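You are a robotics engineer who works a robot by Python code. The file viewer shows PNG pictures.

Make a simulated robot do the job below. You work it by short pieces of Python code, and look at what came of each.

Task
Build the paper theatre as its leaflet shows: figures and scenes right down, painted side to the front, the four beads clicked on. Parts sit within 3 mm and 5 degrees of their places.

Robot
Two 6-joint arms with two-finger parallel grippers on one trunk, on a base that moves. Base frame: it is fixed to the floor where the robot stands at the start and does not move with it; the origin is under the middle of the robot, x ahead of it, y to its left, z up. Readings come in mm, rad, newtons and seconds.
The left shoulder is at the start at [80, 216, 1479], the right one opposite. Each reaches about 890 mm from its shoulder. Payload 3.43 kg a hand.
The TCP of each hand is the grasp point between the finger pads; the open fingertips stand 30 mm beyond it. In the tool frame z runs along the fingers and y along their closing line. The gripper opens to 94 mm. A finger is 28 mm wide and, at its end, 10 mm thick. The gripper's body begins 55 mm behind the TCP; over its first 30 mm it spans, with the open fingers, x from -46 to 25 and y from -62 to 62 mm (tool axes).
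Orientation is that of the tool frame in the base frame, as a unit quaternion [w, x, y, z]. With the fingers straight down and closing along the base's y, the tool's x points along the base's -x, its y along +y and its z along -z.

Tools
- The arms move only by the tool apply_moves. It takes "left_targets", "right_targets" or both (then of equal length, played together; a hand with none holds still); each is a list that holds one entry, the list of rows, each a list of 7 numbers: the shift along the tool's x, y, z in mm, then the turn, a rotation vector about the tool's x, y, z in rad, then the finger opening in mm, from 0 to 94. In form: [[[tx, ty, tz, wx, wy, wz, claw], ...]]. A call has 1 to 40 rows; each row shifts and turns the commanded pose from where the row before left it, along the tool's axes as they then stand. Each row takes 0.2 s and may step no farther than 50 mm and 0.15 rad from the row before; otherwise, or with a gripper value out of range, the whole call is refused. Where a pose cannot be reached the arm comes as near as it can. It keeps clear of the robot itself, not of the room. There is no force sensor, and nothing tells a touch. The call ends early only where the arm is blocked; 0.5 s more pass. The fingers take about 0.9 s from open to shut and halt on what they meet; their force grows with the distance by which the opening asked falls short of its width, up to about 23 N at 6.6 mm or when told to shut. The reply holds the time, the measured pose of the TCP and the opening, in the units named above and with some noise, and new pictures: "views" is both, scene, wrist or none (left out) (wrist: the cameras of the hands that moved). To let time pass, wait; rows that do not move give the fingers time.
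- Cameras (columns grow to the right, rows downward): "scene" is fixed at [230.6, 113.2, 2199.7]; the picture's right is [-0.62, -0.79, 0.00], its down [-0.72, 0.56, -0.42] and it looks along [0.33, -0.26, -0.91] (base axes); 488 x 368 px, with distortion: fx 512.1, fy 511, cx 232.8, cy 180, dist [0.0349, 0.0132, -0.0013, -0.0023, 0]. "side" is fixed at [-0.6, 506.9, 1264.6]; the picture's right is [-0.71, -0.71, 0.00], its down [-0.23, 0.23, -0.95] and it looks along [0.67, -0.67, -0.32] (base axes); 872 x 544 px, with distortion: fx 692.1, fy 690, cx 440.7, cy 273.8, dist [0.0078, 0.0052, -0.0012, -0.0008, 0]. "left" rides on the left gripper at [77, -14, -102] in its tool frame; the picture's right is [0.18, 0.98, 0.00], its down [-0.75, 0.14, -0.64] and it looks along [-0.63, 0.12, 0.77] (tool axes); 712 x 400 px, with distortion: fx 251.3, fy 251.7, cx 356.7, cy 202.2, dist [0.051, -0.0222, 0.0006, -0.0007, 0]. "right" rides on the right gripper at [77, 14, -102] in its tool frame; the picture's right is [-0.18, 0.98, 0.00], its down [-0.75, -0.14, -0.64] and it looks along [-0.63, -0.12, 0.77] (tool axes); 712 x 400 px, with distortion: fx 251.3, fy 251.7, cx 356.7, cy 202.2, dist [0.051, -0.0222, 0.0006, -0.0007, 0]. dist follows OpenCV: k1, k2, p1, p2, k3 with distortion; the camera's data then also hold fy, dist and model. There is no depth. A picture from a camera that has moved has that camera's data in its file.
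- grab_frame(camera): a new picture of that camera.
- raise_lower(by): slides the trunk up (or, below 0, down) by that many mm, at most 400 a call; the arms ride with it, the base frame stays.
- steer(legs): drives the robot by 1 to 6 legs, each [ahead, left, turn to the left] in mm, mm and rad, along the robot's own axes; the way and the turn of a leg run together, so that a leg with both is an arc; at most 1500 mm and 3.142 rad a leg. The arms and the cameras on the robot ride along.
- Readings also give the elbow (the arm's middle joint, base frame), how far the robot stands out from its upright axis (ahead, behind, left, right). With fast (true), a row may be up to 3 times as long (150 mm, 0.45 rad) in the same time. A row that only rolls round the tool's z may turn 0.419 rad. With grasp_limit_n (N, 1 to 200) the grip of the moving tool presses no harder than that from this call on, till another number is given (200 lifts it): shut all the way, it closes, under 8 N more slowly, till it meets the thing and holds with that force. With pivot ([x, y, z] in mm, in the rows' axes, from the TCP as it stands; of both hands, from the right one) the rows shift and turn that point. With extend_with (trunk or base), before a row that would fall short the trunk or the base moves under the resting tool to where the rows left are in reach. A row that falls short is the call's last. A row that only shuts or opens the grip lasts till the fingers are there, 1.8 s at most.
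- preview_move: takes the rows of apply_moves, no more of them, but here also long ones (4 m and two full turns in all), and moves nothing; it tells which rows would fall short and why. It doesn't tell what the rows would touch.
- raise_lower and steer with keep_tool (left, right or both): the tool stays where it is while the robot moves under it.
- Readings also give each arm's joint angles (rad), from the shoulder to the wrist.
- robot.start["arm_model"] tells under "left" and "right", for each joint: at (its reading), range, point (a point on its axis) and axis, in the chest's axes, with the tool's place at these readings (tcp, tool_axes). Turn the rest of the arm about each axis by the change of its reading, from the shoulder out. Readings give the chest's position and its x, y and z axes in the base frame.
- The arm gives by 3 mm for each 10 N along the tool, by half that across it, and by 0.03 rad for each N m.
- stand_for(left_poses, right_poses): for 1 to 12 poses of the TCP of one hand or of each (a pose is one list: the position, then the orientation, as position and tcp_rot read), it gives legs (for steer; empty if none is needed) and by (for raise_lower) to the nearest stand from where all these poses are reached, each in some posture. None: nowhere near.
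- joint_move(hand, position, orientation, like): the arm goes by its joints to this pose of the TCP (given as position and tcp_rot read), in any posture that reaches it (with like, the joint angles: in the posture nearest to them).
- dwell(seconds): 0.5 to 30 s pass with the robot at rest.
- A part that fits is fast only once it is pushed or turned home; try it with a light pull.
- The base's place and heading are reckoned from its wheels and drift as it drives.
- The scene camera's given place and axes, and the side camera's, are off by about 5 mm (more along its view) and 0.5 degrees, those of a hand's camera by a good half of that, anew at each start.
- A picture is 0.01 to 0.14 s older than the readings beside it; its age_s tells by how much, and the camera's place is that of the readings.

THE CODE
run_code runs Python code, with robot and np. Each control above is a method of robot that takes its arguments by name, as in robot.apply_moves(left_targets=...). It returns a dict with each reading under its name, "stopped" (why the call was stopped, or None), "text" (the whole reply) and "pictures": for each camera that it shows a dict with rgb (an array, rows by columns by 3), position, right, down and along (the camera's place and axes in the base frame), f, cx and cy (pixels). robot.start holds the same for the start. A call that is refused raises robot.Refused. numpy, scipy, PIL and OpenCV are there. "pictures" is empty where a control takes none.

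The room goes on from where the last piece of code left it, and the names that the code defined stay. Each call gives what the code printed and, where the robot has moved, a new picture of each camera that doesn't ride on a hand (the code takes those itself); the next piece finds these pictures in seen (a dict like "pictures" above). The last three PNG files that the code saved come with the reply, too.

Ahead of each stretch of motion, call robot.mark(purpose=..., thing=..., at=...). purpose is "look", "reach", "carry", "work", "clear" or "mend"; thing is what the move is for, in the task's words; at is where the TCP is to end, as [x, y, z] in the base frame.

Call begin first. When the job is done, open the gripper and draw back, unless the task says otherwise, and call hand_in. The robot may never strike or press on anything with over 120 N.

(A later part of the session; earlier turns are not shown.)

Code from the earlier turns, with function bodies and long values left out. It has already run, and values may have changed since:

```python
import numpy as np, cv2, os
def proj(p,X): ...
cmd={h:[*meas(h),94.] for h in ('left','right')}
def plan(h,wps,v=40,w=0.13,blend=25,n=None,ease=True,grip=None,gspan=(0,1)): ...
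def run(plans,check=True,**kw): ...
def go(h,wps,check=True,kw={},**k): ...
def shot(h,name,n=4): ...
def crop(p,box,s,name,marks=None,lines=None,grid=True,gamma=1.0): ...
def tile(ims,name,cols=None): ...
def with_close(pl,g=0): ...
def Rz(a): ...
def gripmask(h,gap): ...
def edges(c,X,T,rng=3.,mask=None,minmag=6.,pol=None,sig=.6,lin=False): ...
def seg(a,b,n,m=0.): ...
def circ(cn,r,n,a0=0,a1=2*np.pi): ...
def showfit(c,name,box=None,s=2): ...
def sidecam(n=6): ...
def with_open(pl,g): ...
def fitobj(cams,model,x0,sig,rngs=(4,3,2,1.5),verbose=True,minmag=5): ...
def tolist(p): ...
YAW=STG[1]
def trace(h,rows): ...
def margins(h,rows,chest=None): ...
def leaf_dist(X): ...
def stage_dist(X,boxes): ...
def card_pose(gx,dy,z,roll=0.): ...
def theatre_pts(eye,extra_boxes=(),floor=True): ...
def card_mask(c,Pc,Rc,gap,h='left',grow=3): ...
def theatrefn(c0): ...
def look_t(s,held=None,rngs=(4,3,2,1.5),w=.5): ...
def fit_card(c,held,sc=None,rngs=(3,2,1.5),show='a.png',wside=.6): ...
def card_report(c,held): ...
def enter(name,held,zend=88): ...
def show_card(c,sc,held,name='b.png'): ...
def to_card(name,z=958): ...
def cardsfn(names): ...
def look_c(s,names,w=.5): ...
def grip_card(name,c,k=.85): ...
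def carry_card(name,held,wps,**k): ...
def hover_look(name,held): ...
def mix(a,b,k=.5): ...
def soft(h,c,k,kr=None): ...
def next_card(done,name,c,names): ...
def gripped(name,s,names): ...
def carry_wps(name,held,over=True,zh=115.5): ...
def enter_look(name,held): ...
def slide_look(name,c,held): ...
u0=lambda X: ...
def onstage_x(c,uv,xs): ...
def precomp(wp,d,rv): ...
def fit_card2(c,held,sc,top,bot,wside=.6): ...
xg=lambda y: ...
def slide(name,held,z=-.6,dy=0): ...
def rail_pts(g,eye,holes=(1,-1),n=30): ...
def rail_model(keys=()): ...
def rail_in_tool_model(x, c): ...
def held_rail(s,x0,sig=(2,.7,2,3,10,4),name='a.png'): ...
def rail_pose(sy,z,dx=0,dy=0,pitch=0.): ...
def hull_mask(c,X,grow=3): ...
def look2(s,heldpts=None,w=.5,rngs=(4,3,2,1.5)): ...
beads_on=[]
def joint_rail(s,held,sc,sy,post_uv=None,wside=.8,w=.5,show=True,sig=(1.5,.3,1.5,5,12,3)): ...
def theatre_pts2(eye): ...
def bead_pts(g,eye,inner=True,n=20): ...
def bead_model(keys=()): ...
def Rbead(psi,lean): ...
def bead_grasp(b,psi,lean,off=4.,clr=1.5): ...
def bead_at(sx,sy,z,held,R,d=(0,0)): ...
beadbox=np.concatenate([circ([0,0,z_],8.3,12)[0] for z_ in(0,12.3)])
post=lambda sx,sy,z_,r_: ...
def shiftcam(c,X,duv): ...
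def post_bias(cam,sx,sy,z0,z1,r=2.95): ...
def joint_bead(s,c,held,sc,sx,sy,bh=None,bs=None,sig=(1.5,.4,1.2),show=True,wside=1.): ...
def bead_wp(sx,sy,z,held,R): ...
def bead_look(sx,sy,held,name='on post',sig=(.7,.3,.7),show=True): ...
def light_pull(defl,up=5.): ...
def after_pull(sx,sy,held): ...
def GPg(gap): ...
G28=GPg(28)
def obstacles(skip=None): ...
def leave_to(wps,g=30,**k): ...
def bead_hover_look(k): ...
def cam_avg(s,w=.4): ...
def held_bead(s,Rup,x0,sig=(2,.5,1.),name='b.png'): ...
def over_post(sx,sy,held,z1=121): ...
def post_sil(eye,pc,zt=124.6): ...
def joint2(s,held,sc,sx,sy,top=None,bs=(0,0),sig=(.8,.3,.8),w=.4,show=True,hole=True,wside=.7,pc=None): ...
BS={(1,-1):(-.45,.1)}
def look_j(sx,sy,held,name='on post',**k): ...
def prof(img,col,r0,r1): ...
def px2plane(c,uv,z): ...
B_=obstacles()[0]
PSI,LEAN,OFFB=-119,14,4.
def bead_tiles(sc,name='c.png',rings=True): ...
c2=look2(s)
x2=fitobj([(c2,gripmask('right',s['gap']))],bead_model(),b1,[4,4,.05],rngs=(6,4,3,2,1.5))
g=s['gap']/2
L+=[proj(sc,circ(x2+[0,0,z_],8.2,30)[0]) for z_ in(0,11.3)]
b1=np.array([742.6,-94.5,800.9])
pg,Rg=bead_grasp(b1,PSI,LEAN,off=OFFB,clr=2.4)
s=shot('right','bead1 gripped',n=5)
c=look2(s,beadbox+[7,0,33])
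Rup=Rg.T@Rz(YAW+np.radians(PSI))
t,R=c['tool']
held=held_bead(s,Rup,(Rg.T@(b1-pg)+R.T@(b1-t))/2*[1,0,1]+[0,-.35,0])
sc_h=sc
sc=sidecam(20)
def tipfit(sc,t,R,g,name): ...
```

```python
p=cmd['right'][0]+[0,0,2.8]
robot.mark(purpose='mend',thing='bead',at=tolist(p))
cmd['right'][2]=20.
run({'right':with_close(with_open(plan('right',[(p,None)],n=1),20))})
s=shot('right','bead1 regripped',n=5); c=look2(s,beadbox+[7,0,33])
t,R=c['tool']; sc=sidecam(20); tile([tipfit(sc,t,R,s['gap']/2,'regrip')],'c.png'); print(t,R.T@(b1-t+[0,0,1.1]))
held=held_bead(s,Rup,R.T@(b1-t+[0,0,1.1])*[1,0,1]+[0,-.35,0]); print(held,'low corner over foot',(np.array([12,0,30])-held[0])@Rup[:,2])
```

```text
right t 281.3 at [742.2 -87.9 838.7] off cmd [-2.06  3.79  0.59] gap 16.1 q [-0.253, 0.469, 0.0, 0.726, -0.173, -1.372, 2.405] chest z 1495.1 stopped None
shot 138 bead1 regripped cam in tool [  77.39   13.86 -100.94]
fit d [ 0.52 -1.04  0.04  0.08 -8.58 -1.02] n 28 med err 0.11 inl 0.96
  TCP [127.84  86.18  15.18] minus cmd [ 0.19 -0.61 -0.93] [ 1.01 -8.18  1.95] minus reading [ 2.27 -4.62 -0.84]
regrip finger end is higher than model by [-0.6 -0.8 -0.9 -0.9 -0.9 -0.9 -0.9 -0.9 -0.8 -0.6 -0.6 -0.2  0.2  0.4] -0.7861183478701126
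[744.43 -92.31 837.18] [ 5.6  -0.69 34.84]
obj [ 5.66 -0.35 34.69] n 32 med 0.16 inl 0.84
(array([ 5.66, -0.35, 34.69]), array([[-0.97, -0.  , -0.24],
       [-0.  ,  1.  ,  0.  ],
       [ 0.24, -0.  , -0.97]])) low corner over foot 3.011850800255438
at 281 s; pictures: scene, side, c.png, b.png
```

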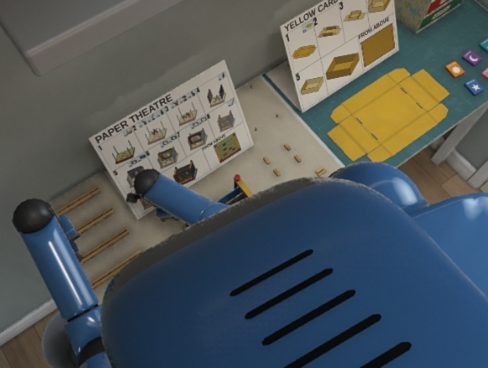

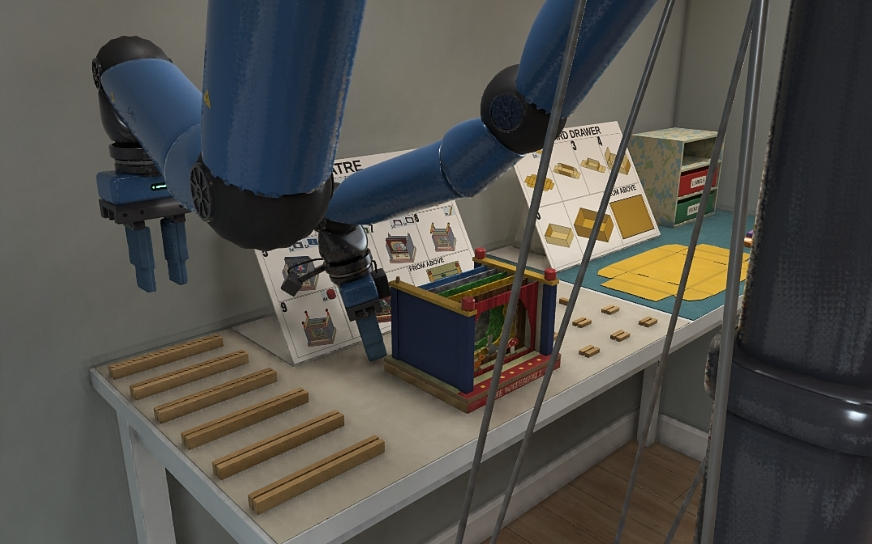

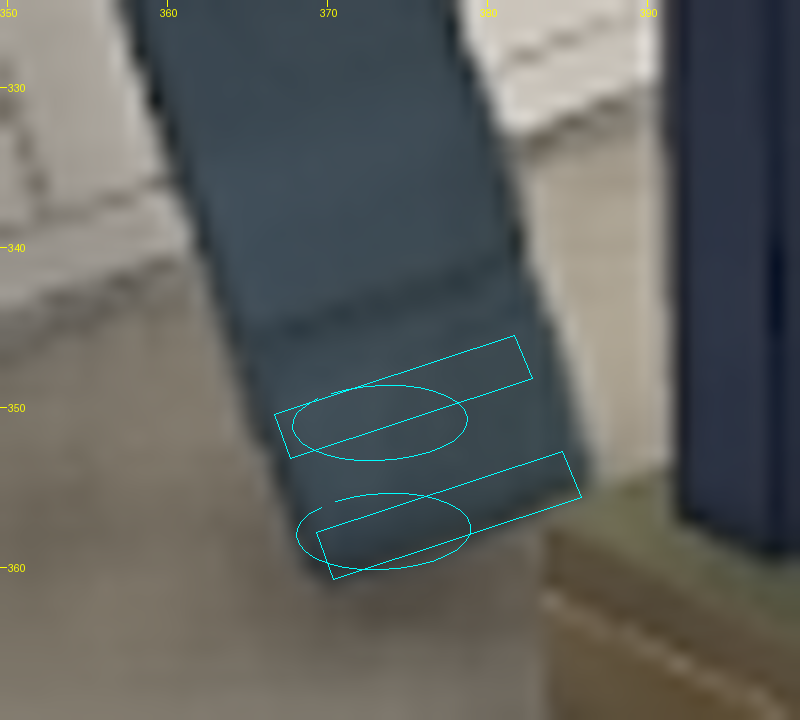

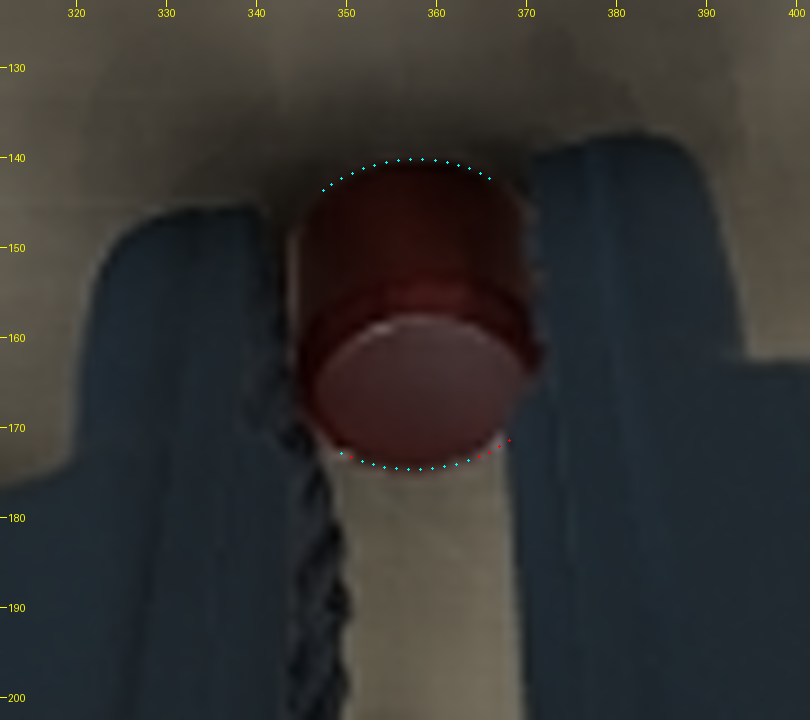

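```python
Rp=Rbead(0,LEAN); pe,_=bead_at(1,1,136,held,Rp)
p0=cmd['right'][0].copy()
wps=[(p0+[4,0,30],None),(p0+[6,0,90],None),(np.array([738,-93,998.]),Rbead(-62,LEAN)),(pe+[6,0,9],Rbead(-8,LEAN)),(pe,Rp)]
pl=plan('right',wps,blend=30,w=.145); print(len(pl[0]),pe,max(np.linalg.norm(r_[3:6]) for r_ in pl[0]))
BB=beadbox@held[1].T+held[0]; tr=trace('right',pl[0]); print(np.array([p for p,R in tr]).round())
print([round(float(stage_dist(np.r_[G28,BB]@R.T+p,B_)),1) for p,R in tr])
print([round(float(leaf_dist(G28@R.T+p).min()),1) for p,R in tr])
margins('right',pl[0]); print(robot.preview_move(right_targets=[pl[0]])['text'][:300])
```

```text
18 [681.53 -93.54 993.02] 0.1444009019700282
[[ 747.  -92.  858.]
 [ 749.  -92.  899.]
 [ 749.  -92.  915.]
 [ 748.  -92.  931.]
 [ 747.  -92.  947.]
 [ 744.  -92.  961.]
 [ 743.  -93.  971.]
 [ 740.  -93.  980.]
 [ 737.  -93.  987.]
 [ 732.  -93.  992.]
 [ 726.  -93.  996.]
 [ 719.  -93.  999.]
 [ 711.  -93. 1000.]
 [ 700.  -93. 1001.]
 [ 691.  -93. 1000.]
 [ 686.  -94.  999.]
 [ 684.  -94.  996.]
 [ 682.  -94.  993.]]
[13.3, 22.7, 23.6, 21.4, 24.2, 25.8, 23.9, 23.3, 24.4, 24.8, 24.7, 24.8, 24.0, 19.7, 18.2, 16.8, 14.5, 11.7]
[24.8, 42.9, 54.4, 66.8, 76.3, 85.5, 92.7, 98.1, 103.2, 109.1, 115.7, 123.1, 131.8, 143.3, 152.2, 158.3, 161.1, 162.4]
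q6 [1.45 1.61 1.67 1.71 1.74 1.77 1.77 1.77 1.77 1.76 1.75 1.74 1.72 1.71 1.69 1.67 1.65 1.64]
d max 653.0162852168537
every row is in reach
at 281 s; pictures: scene, side
```

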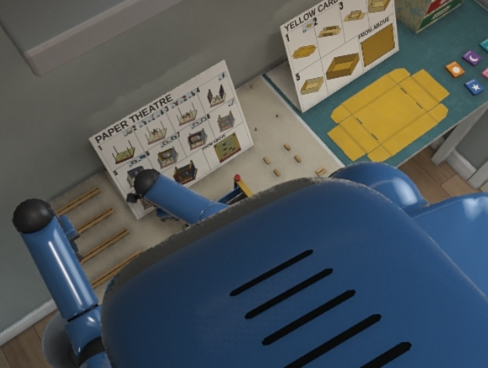

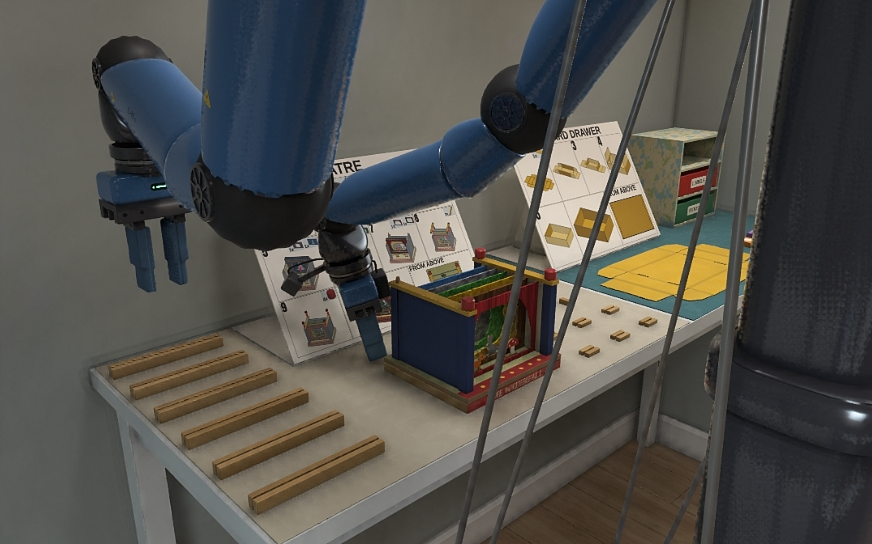

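```python
robot.mark(purpose='carry',thing='bead',at=tolist(bead_at(1,1,117,held,Rp)[0]))
run({'right':pl})
s=shot('right','bead1 over post',n=6); sc=sidecam(10)
c=look2(s,beadbox@held[1].T+held[0]); showfit(c,'a.png',(0,0,712,400),2)
soft('right',c,.6)
c,h2,b=joint2(s,held,sc,1,1,bs=BS[(1,1)],sig=(.8,.3,.8))
```

```text
right t 285.4 at [676.9 -91.4 990.8] off cmd [-4.63  2.14 -2.22] gap 16.1 q [-0.23, -0.052, 0.0, 1.925, -0.061, -1.635, 0.246] chest z 1495.1 stopped None
shot 139 bead1 over post cam in tool [  78.25   14.94 -101.27]
fit d [ 1.61 -0.04 -1.34  0.25  5.66 -7.53] n 100 med err 0.19 inl 0.85
  TCP [ 63.56  82.06 167.29] minus cmd [-1.44 -1.19 -3.74] [ 0.91  6.06 -5.73] minus reading [ 3.78 -3.68 -0.88]
  held [ 5.94 -0.15 34.18] bead minus post [ -3.48  -0.79 132.66] | TCP minus cmd [-2.11 -0.28 -1.51] [-0.44 -0.57  3.38] minus reading [ 2.25 -3.45 -0.89]
at 285 s; pictures: scene, side, a.png, b.png
```

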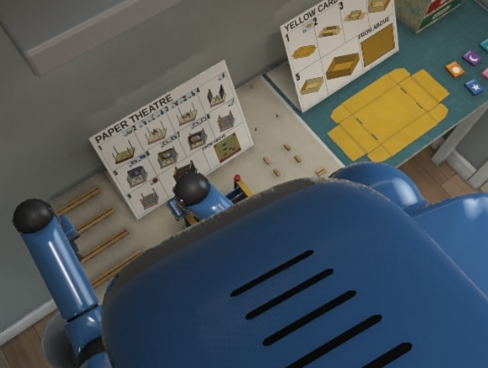

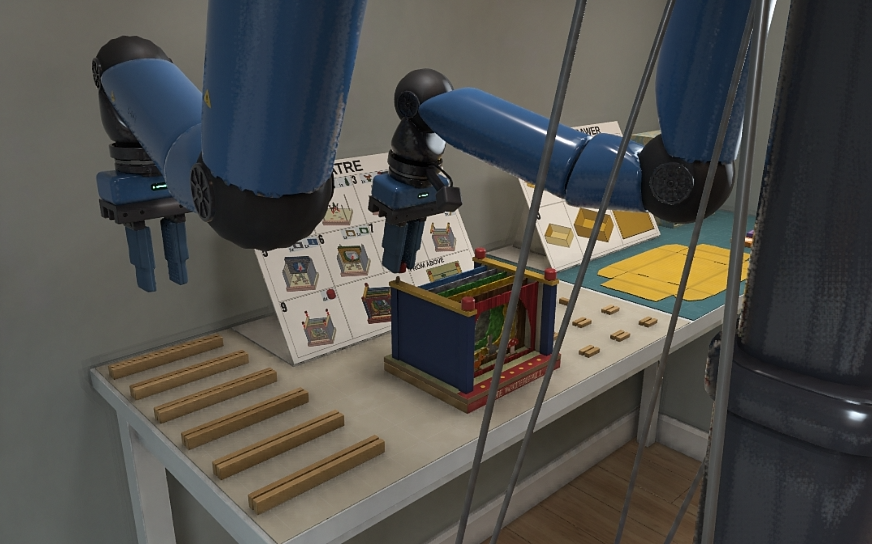

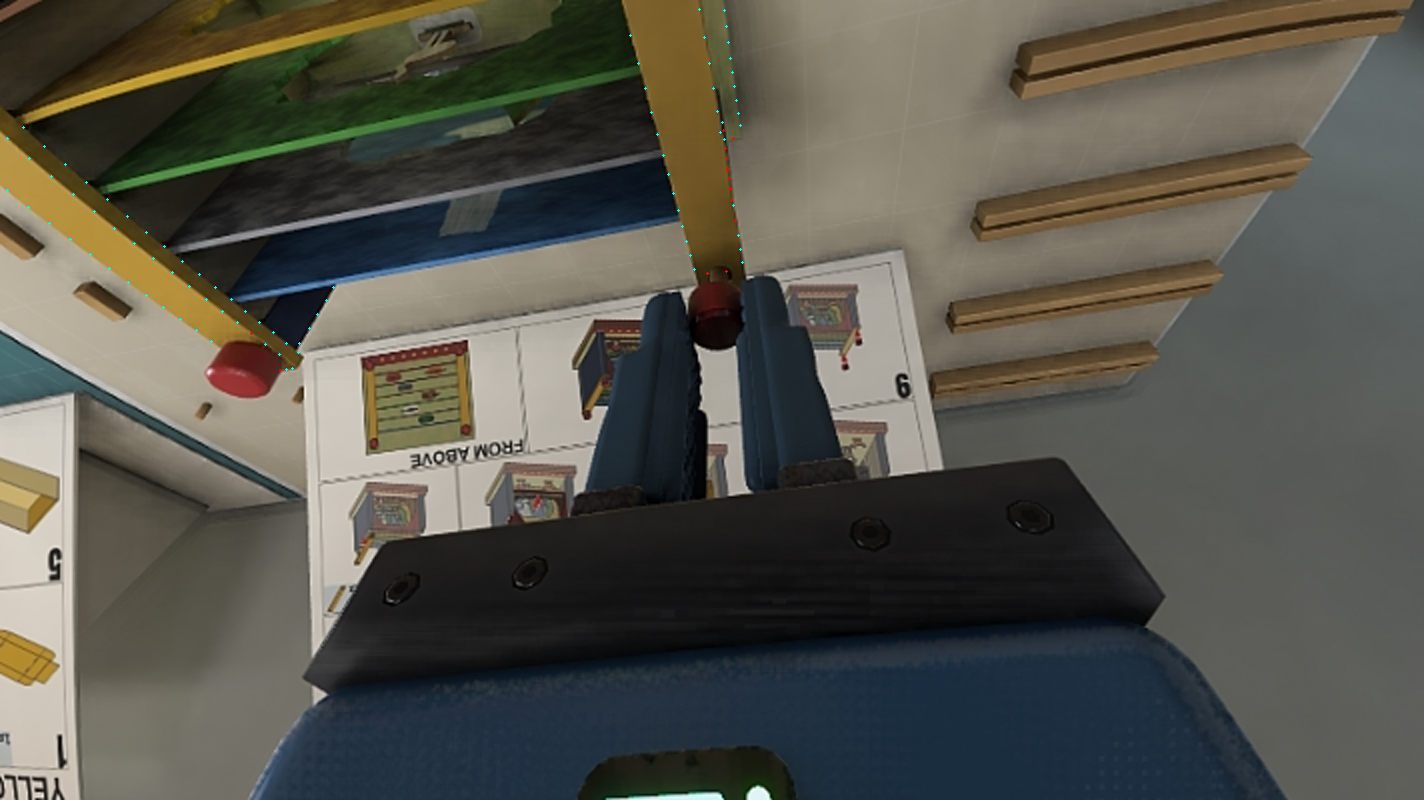

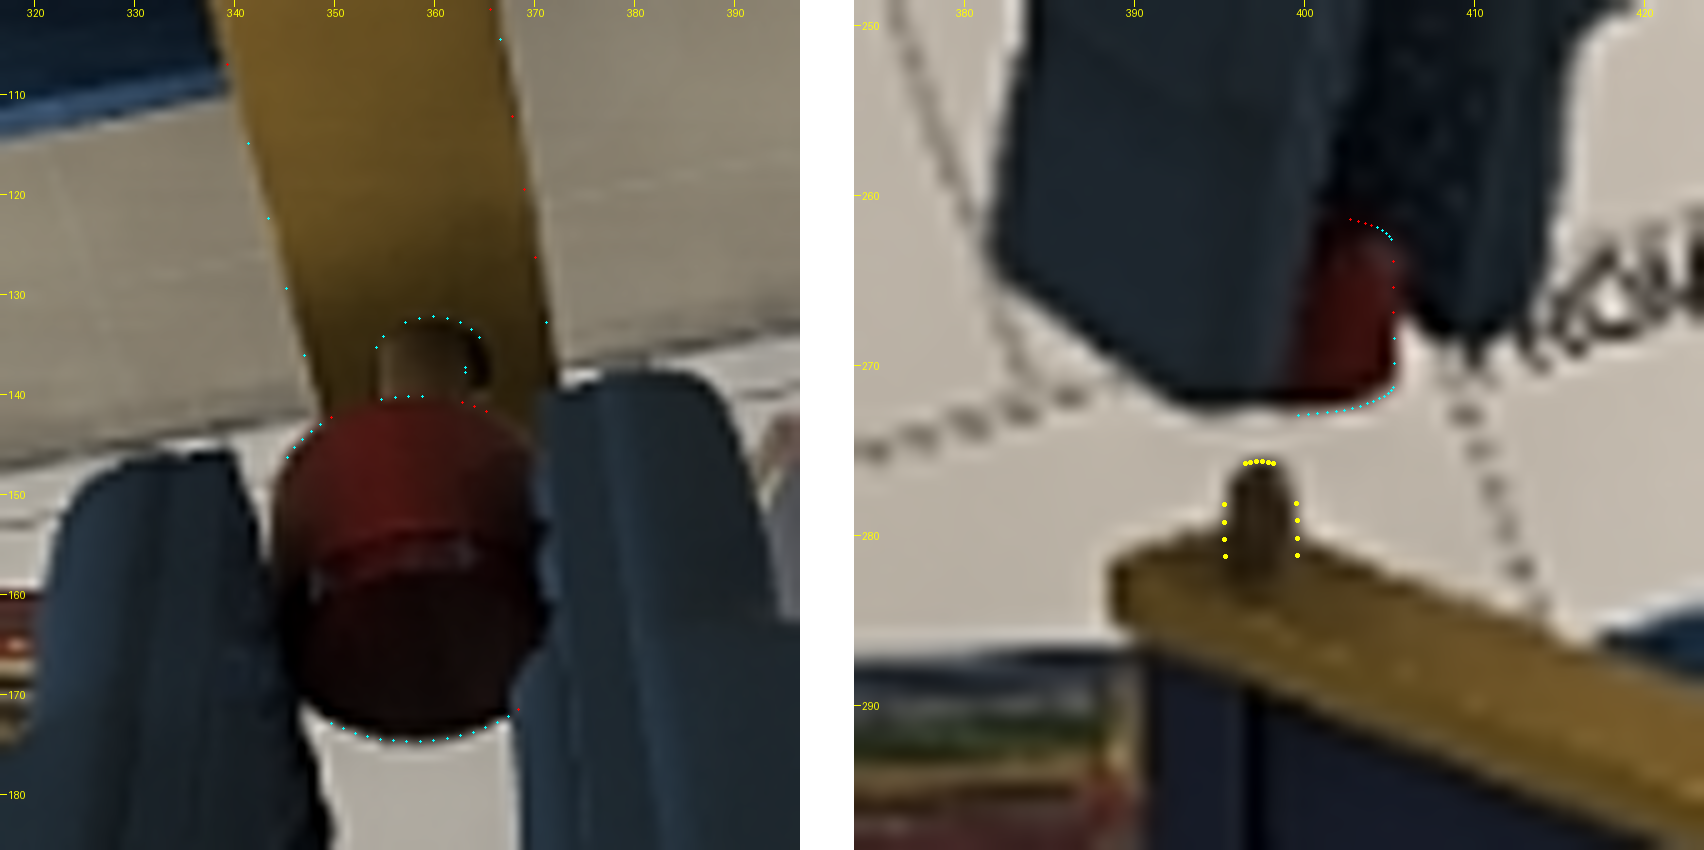

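```python
held=(np.array([5.85,-.25,34.35]),Rup)
soft('right',c,.6,0.)
p,_=bead_at(1,1,128,held,Rp)
go('right',[(p,Rp)],n=3)
s,c,h2,b=look_j(1,1,held,sig=(.6,.3,.6))
```

```text
right t 286.2 at [682.8 -91.2 988. ] off cmd [1.01 2.45 3.26] gap 16.1 q [-0.229, -0.042, 0.0, 1.902, -0.059, -1.625, 0.246] chest z 1495.1 stopped None
shot 140 on post cam in tool [  78.75   14.35 -101.8 ]
  held [ 6.   -0.23 34.16] bead minus post [  1.24  -0.72 129.09] | TCP minus cmd [ 1.43 -0.74  0.95] [-0.17  0.14 -1.7 ] minus reading [ 1.31 -3.38 -1.9 ]
at 286 s; pictures: scene, side, b.png
```

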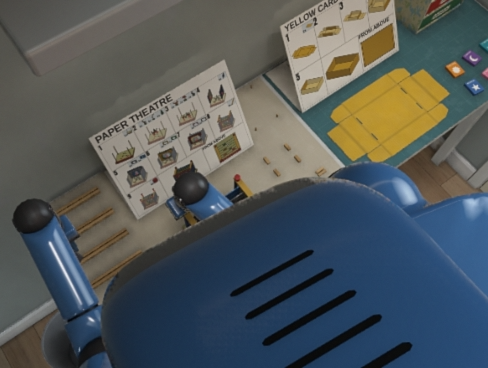

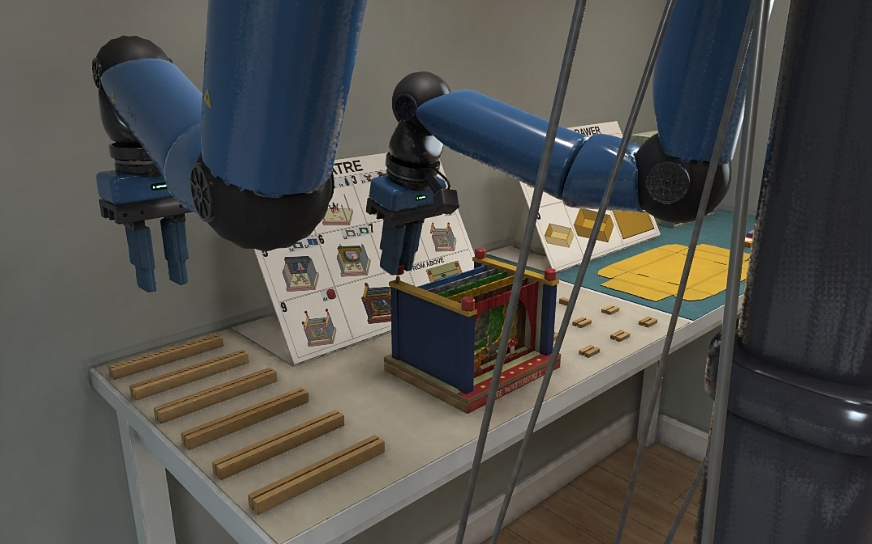

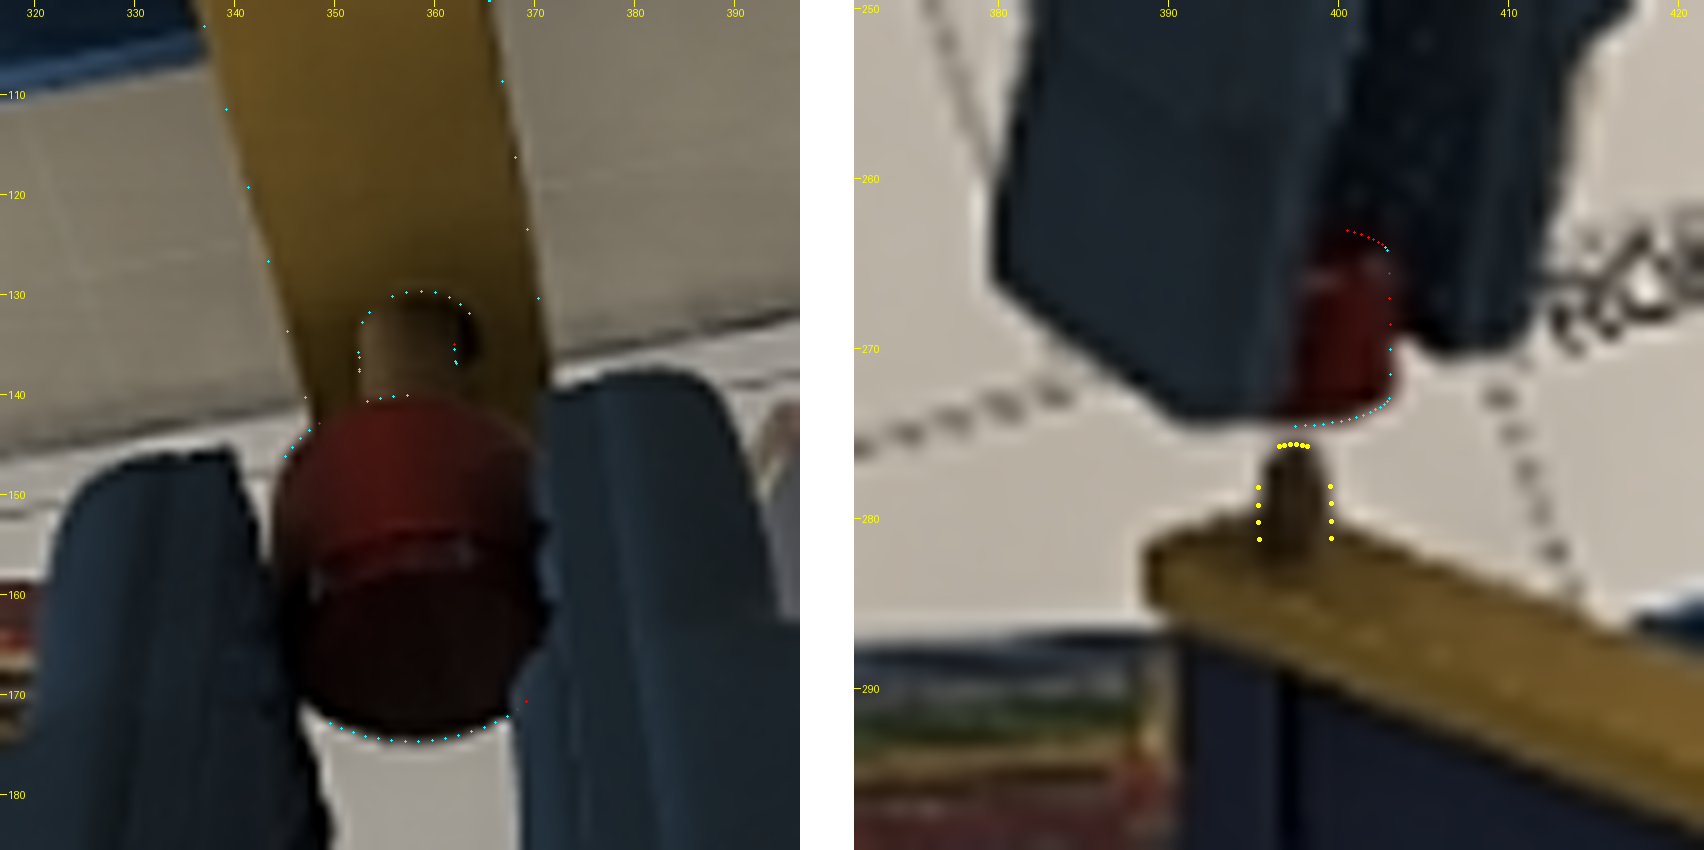

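```python
held=(np.array([5.95,-.25,34.2]),Rup)
soft('right',c,.6,0.)
p,_=bead_at(1,1,121,held,Rp)
go('right',[(p+[0,0,4.5],Rp),(p,Rp)],n=4,blend=2)
s,c,h2,b=look_j(1,1,held,sig=(.3,.2,.3))
```

```text
right t 287.2 at [681.7 -90.7 978.4] off cmd [-0.22  2.95  0.78] gap 16.1 q [-0.229, -0.047, 0.0, 1.883, -0.059, -1.599, 0.248] chest z 1495.1 stopped None
shot 141 on post cam in tool [  77.4    15.38 -102.27]
  held [ 6.01 -0.26 34.19] bead minus post [  1.    -0.35 120.7 ] | TCP minus cmd [ 1.15 -0.35 -0.29] [ 0.74  2.8  -4.68] minus reading [ 1.59 -3.97 -1.15]
at 287 s; pictures: scene, side, b.png
```

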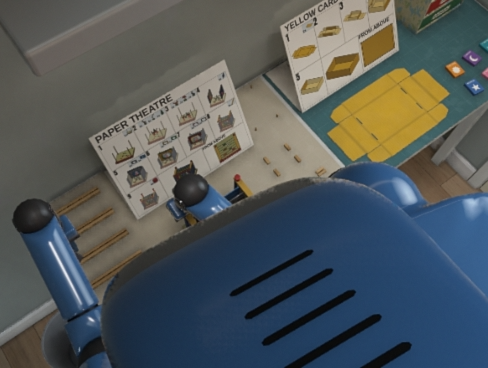

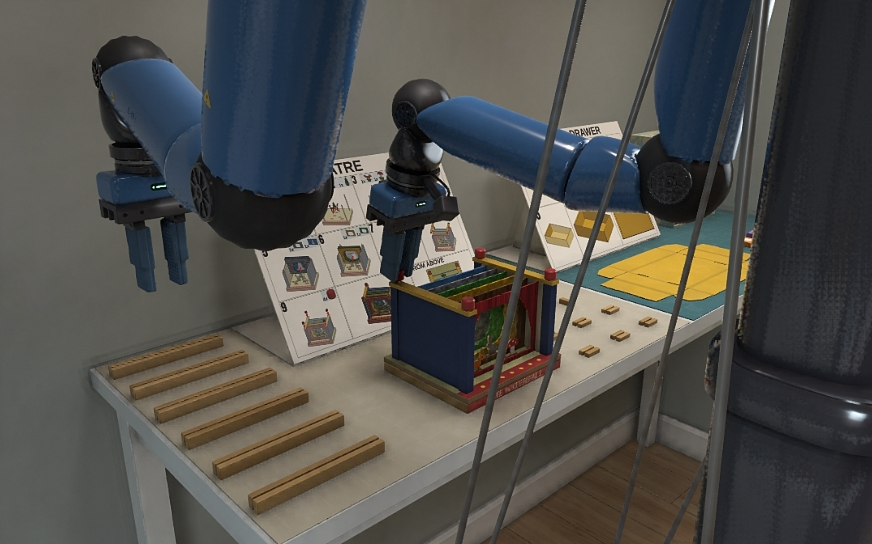

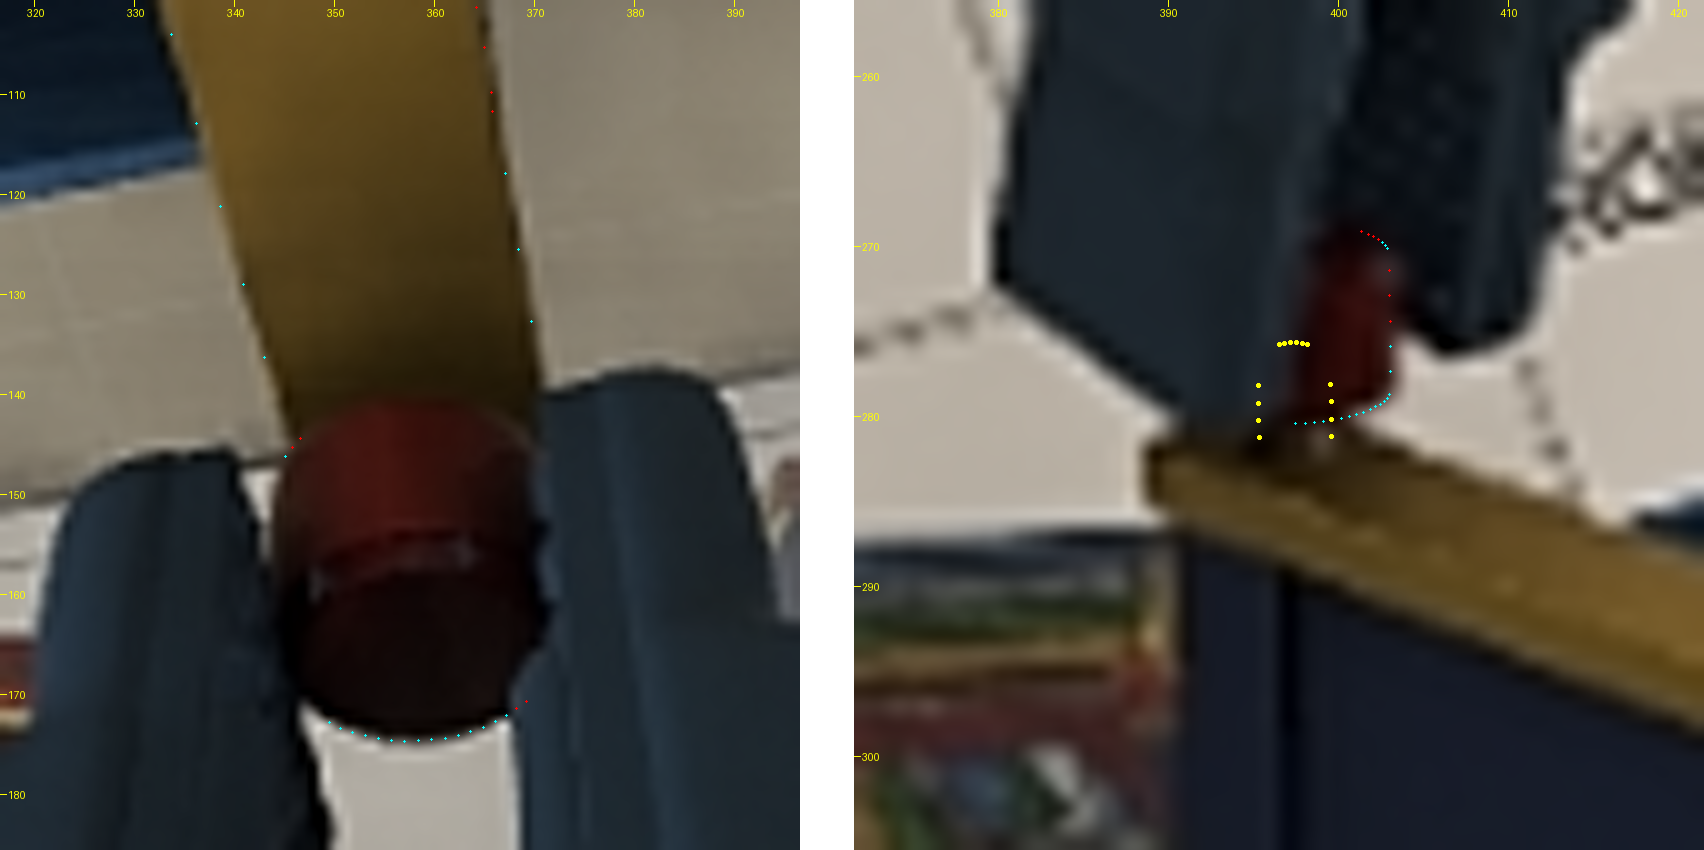

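```python
p,_=bead_at(1,1,110.8,held,Rp,(-0.3,0.1))
robot.mark(purpose='work',thing='bead',at=tolist(p+[0,0,5.5]))
go('right',[(p,None)],v=2.5)
s,c,h2,b=look_j(1,1,held,name='pressed',sig=(.5,.2,.7),hole=False)
```

```text
right t 288.8 at [681.6 -89.5 974. ] off cmd [-0.03  4.04  6.58] gap 16.0 q [-0.234, -0.054, 0.0, 1.869, -0.065, -1.571, 0.248] chest z 1493.8 stopped None
shot 142 pressed cam in tool [  79.07   14.68 -101.07]
  held [ 5.78 -0.26 33.18] bead minus post [  0.5   -0.01 116.9 ] | TCP minus cmd [ 0.62 -0.    5.05] [-2.93 -7.81  1.18] minus reading [ 1.51 -4.32 -0.86]
at 289 s; pictures: scene, side, b.png
```

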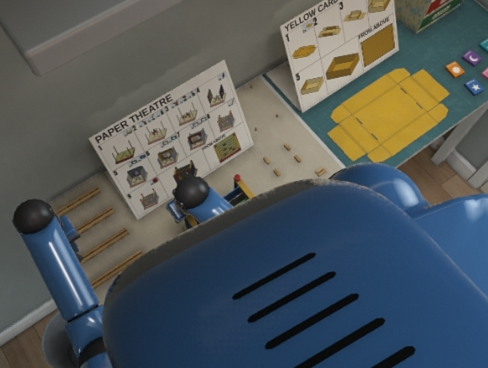

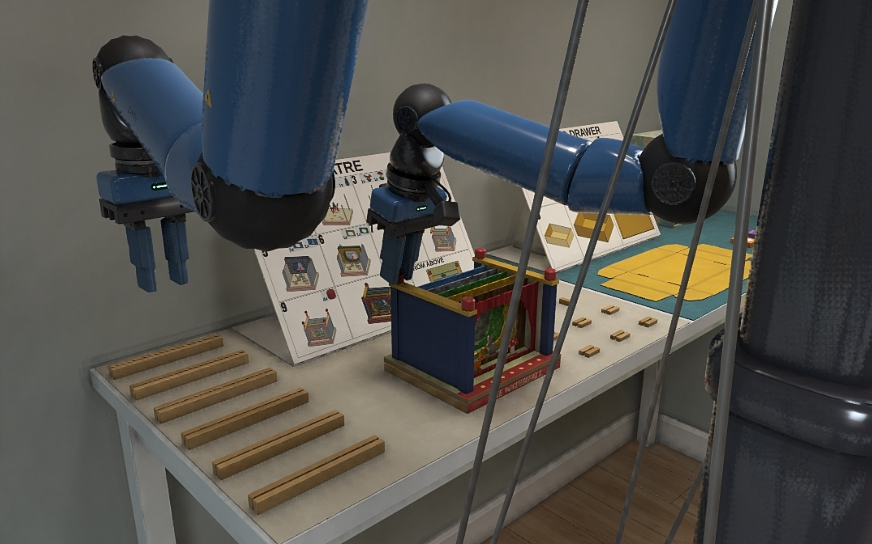

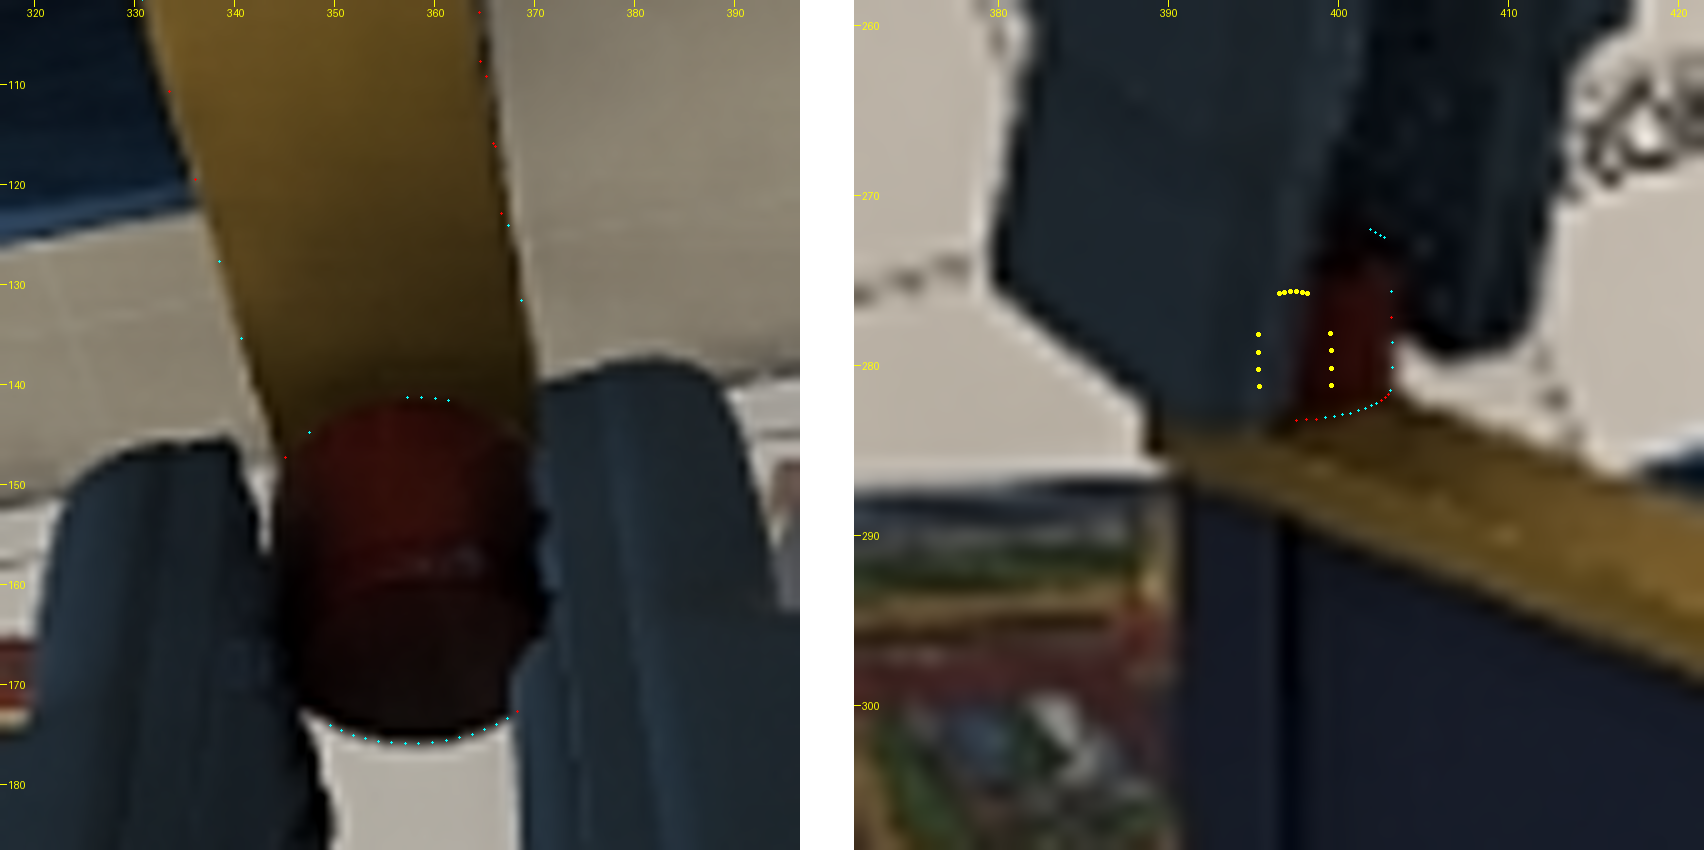

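```python
held=h2
light_pull(5.1)
s,c=after_pull(1,1,held)
```

```text
right t 289.5 at [681.7 -89.5 974. ] off cmd [0.07 4.04 1.48] gap 15.6 q [-0.236, -0.054, 0.0, 1.874, -0.066, -1.578, 0.25] chest z 1494.7 stopped None
right t 290.8 at [680.3 -90.8 977.4] off cmd [-1.33  2.74 -0.12] gap 16.5 q [-0.234, -0.052, 0.0, 1.883, -0.066, -1.588, 0.248] chest z 1494.8 stopped None
shot 143 pulled cam in tool [  78.16   14.54 -101.11]
fit d [ 2.69  1.07 -1.1  -4.19  2.35 -6.93] n 88 med err 0.27 inl 0.76
  TCP [ 66.79  83.24 153.6 ] minus cmd [ 1.7  -0.01 -1.92] [-5.9   0.24 -2.61] minus reading [ 3.32 -3.12 -1.41]
at 291 s; pictures: scene, side, b.png
```

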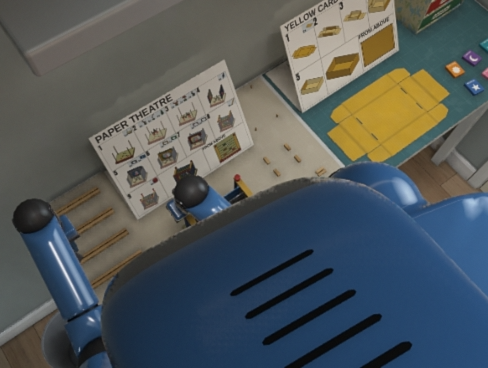

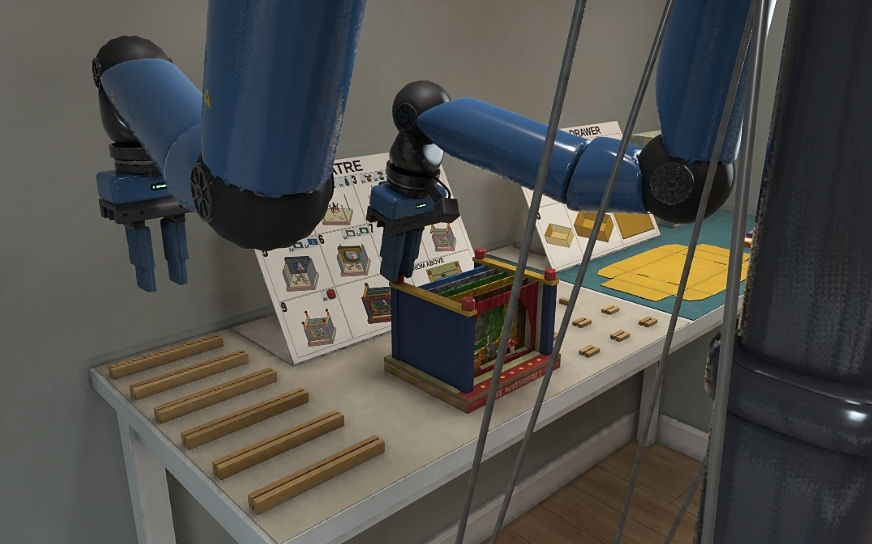

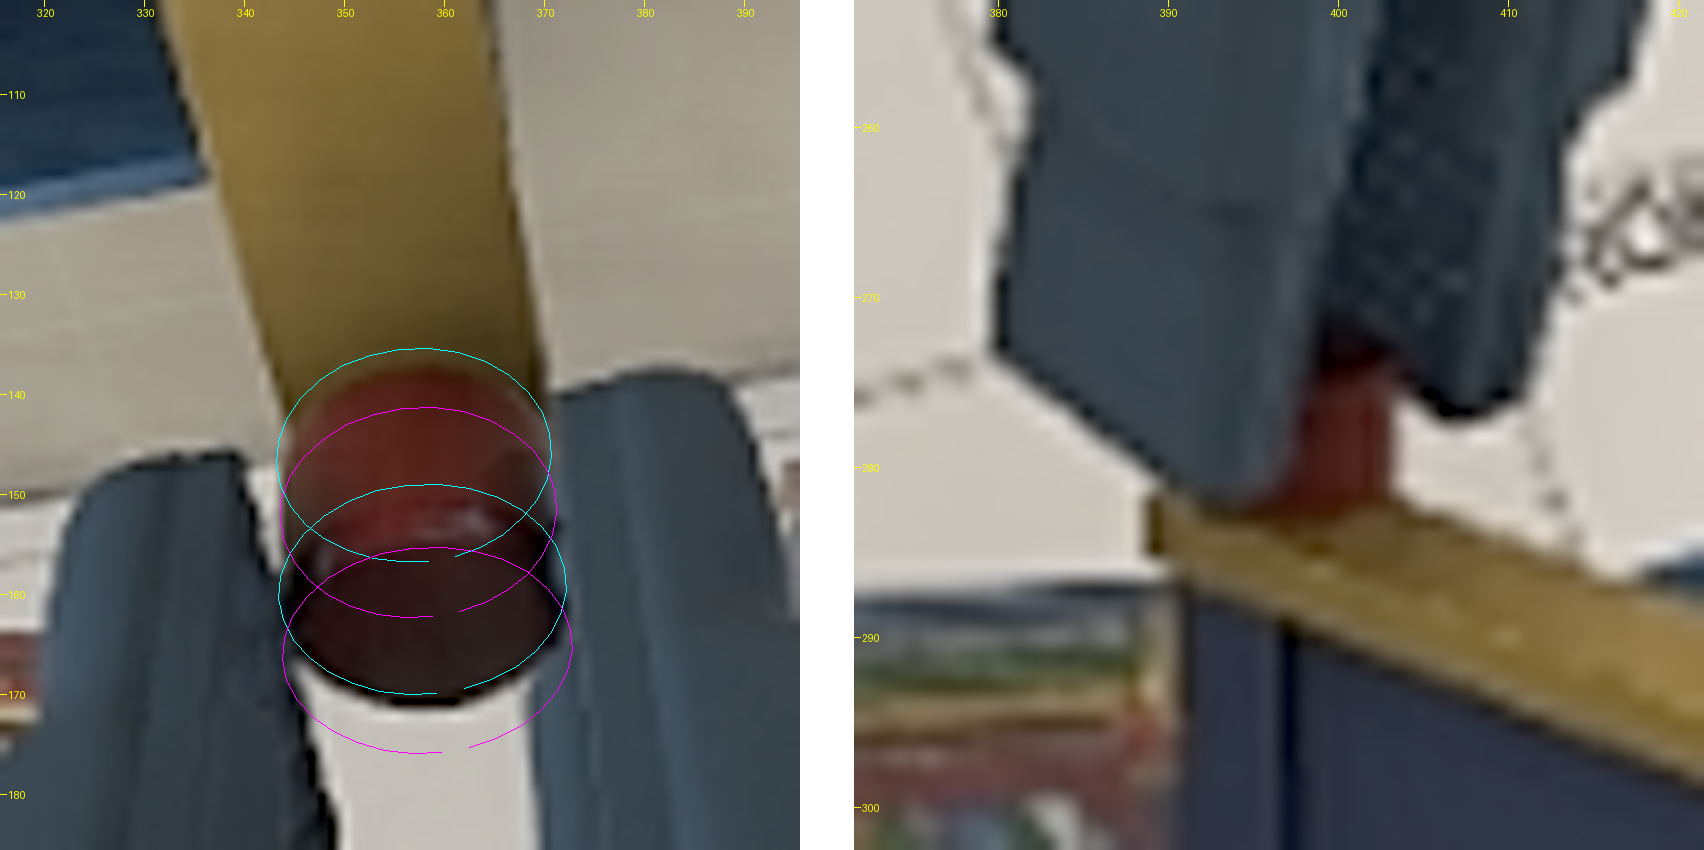

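```python
beads_on.append((1,1)); B_=obstacles()[0]
p0=cmd['right'][0].copy(); pe=np.array([535,-345,1055.])
wps=[(p0+[0,0,42],None),(pe,Rbead(0,12))]
g_=cmd['right'][2]; cmd['right'][2]=34
pl=plan('right',wps,blend=22); cmd['right'][2]=g_
tr=trace('right',pl[0]); d_=[round(float(stage_dist(G28@R.T+p,B_)),1) for p,R in tr]; print(np.array([p for p,R in tr]).round(),d_); margins('right',pl[0])
txt=robot.preview_move(right_targets=[pl[0]])['text']; print(txt[:200])
if 'every row is in reach' in txt and min(d_)>9:
    robot.mark(purpose='clear',thing='paper theatre',at=tolist(pe))
    leave_to(wps,g=34,blend=22)
    s=shot('right','final',n=8); c=look2(s); showfit(c,'a.png',(0,0,712,400),2)
    sc=sidecam(20); bead_tiles(sc); crop(sc,(370,235,580,420),6,'b.png',gamma=.75)
```

```text
[[ 682.  -94.  999.]
 [ 673. -109. 1022.]
 [ 653. -142. 1026.]
 [ 634. -176. 1031.]
 [ 614. -209. 1036.]
 [ 595. -242. 1040.]
 [ 576. -275. 1045.]
 [ 556. -308. 1050.]
 [ 542. -333. 1053.]
 [ 535. -345. 1055.]] [16.0, 38.8, 50.8, 69.3, 67.7, 67.4, 64.0, 69.1, 83.1, 91.5]
q6 [1.66 1.73 1.75 1.77 1.79 1.81 1.84 1.88 1.91 1.92]
d max 449.54648011249515
every row is in reach
right t 293.9 at [ 534.  -344.7 1056.2] off cmd [-1.   0.3  1.2] gap 34.6 q [0.763, -0.209, 0.0, 2.293, 0.157, -1.922, -0.674] chest z 1494.9 stopped None
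shot 144 final cam in tool [  77.82   14.85 -100.28]
fit d [-0.17  0.83 -0.08  1.28  0.07 -2.88] n 218 med err 0.20 inl 0.79
  TCP [ -75.41 -172.77  232.59] minus cmd [-0.74 -0.68 -0.41] [ 2.85 -2.95 -0.11] minus reading [ 0.53 -1.32 -0.6 ]
at 294 s; pictures: scene, side, a.png, c.png, b.png
```

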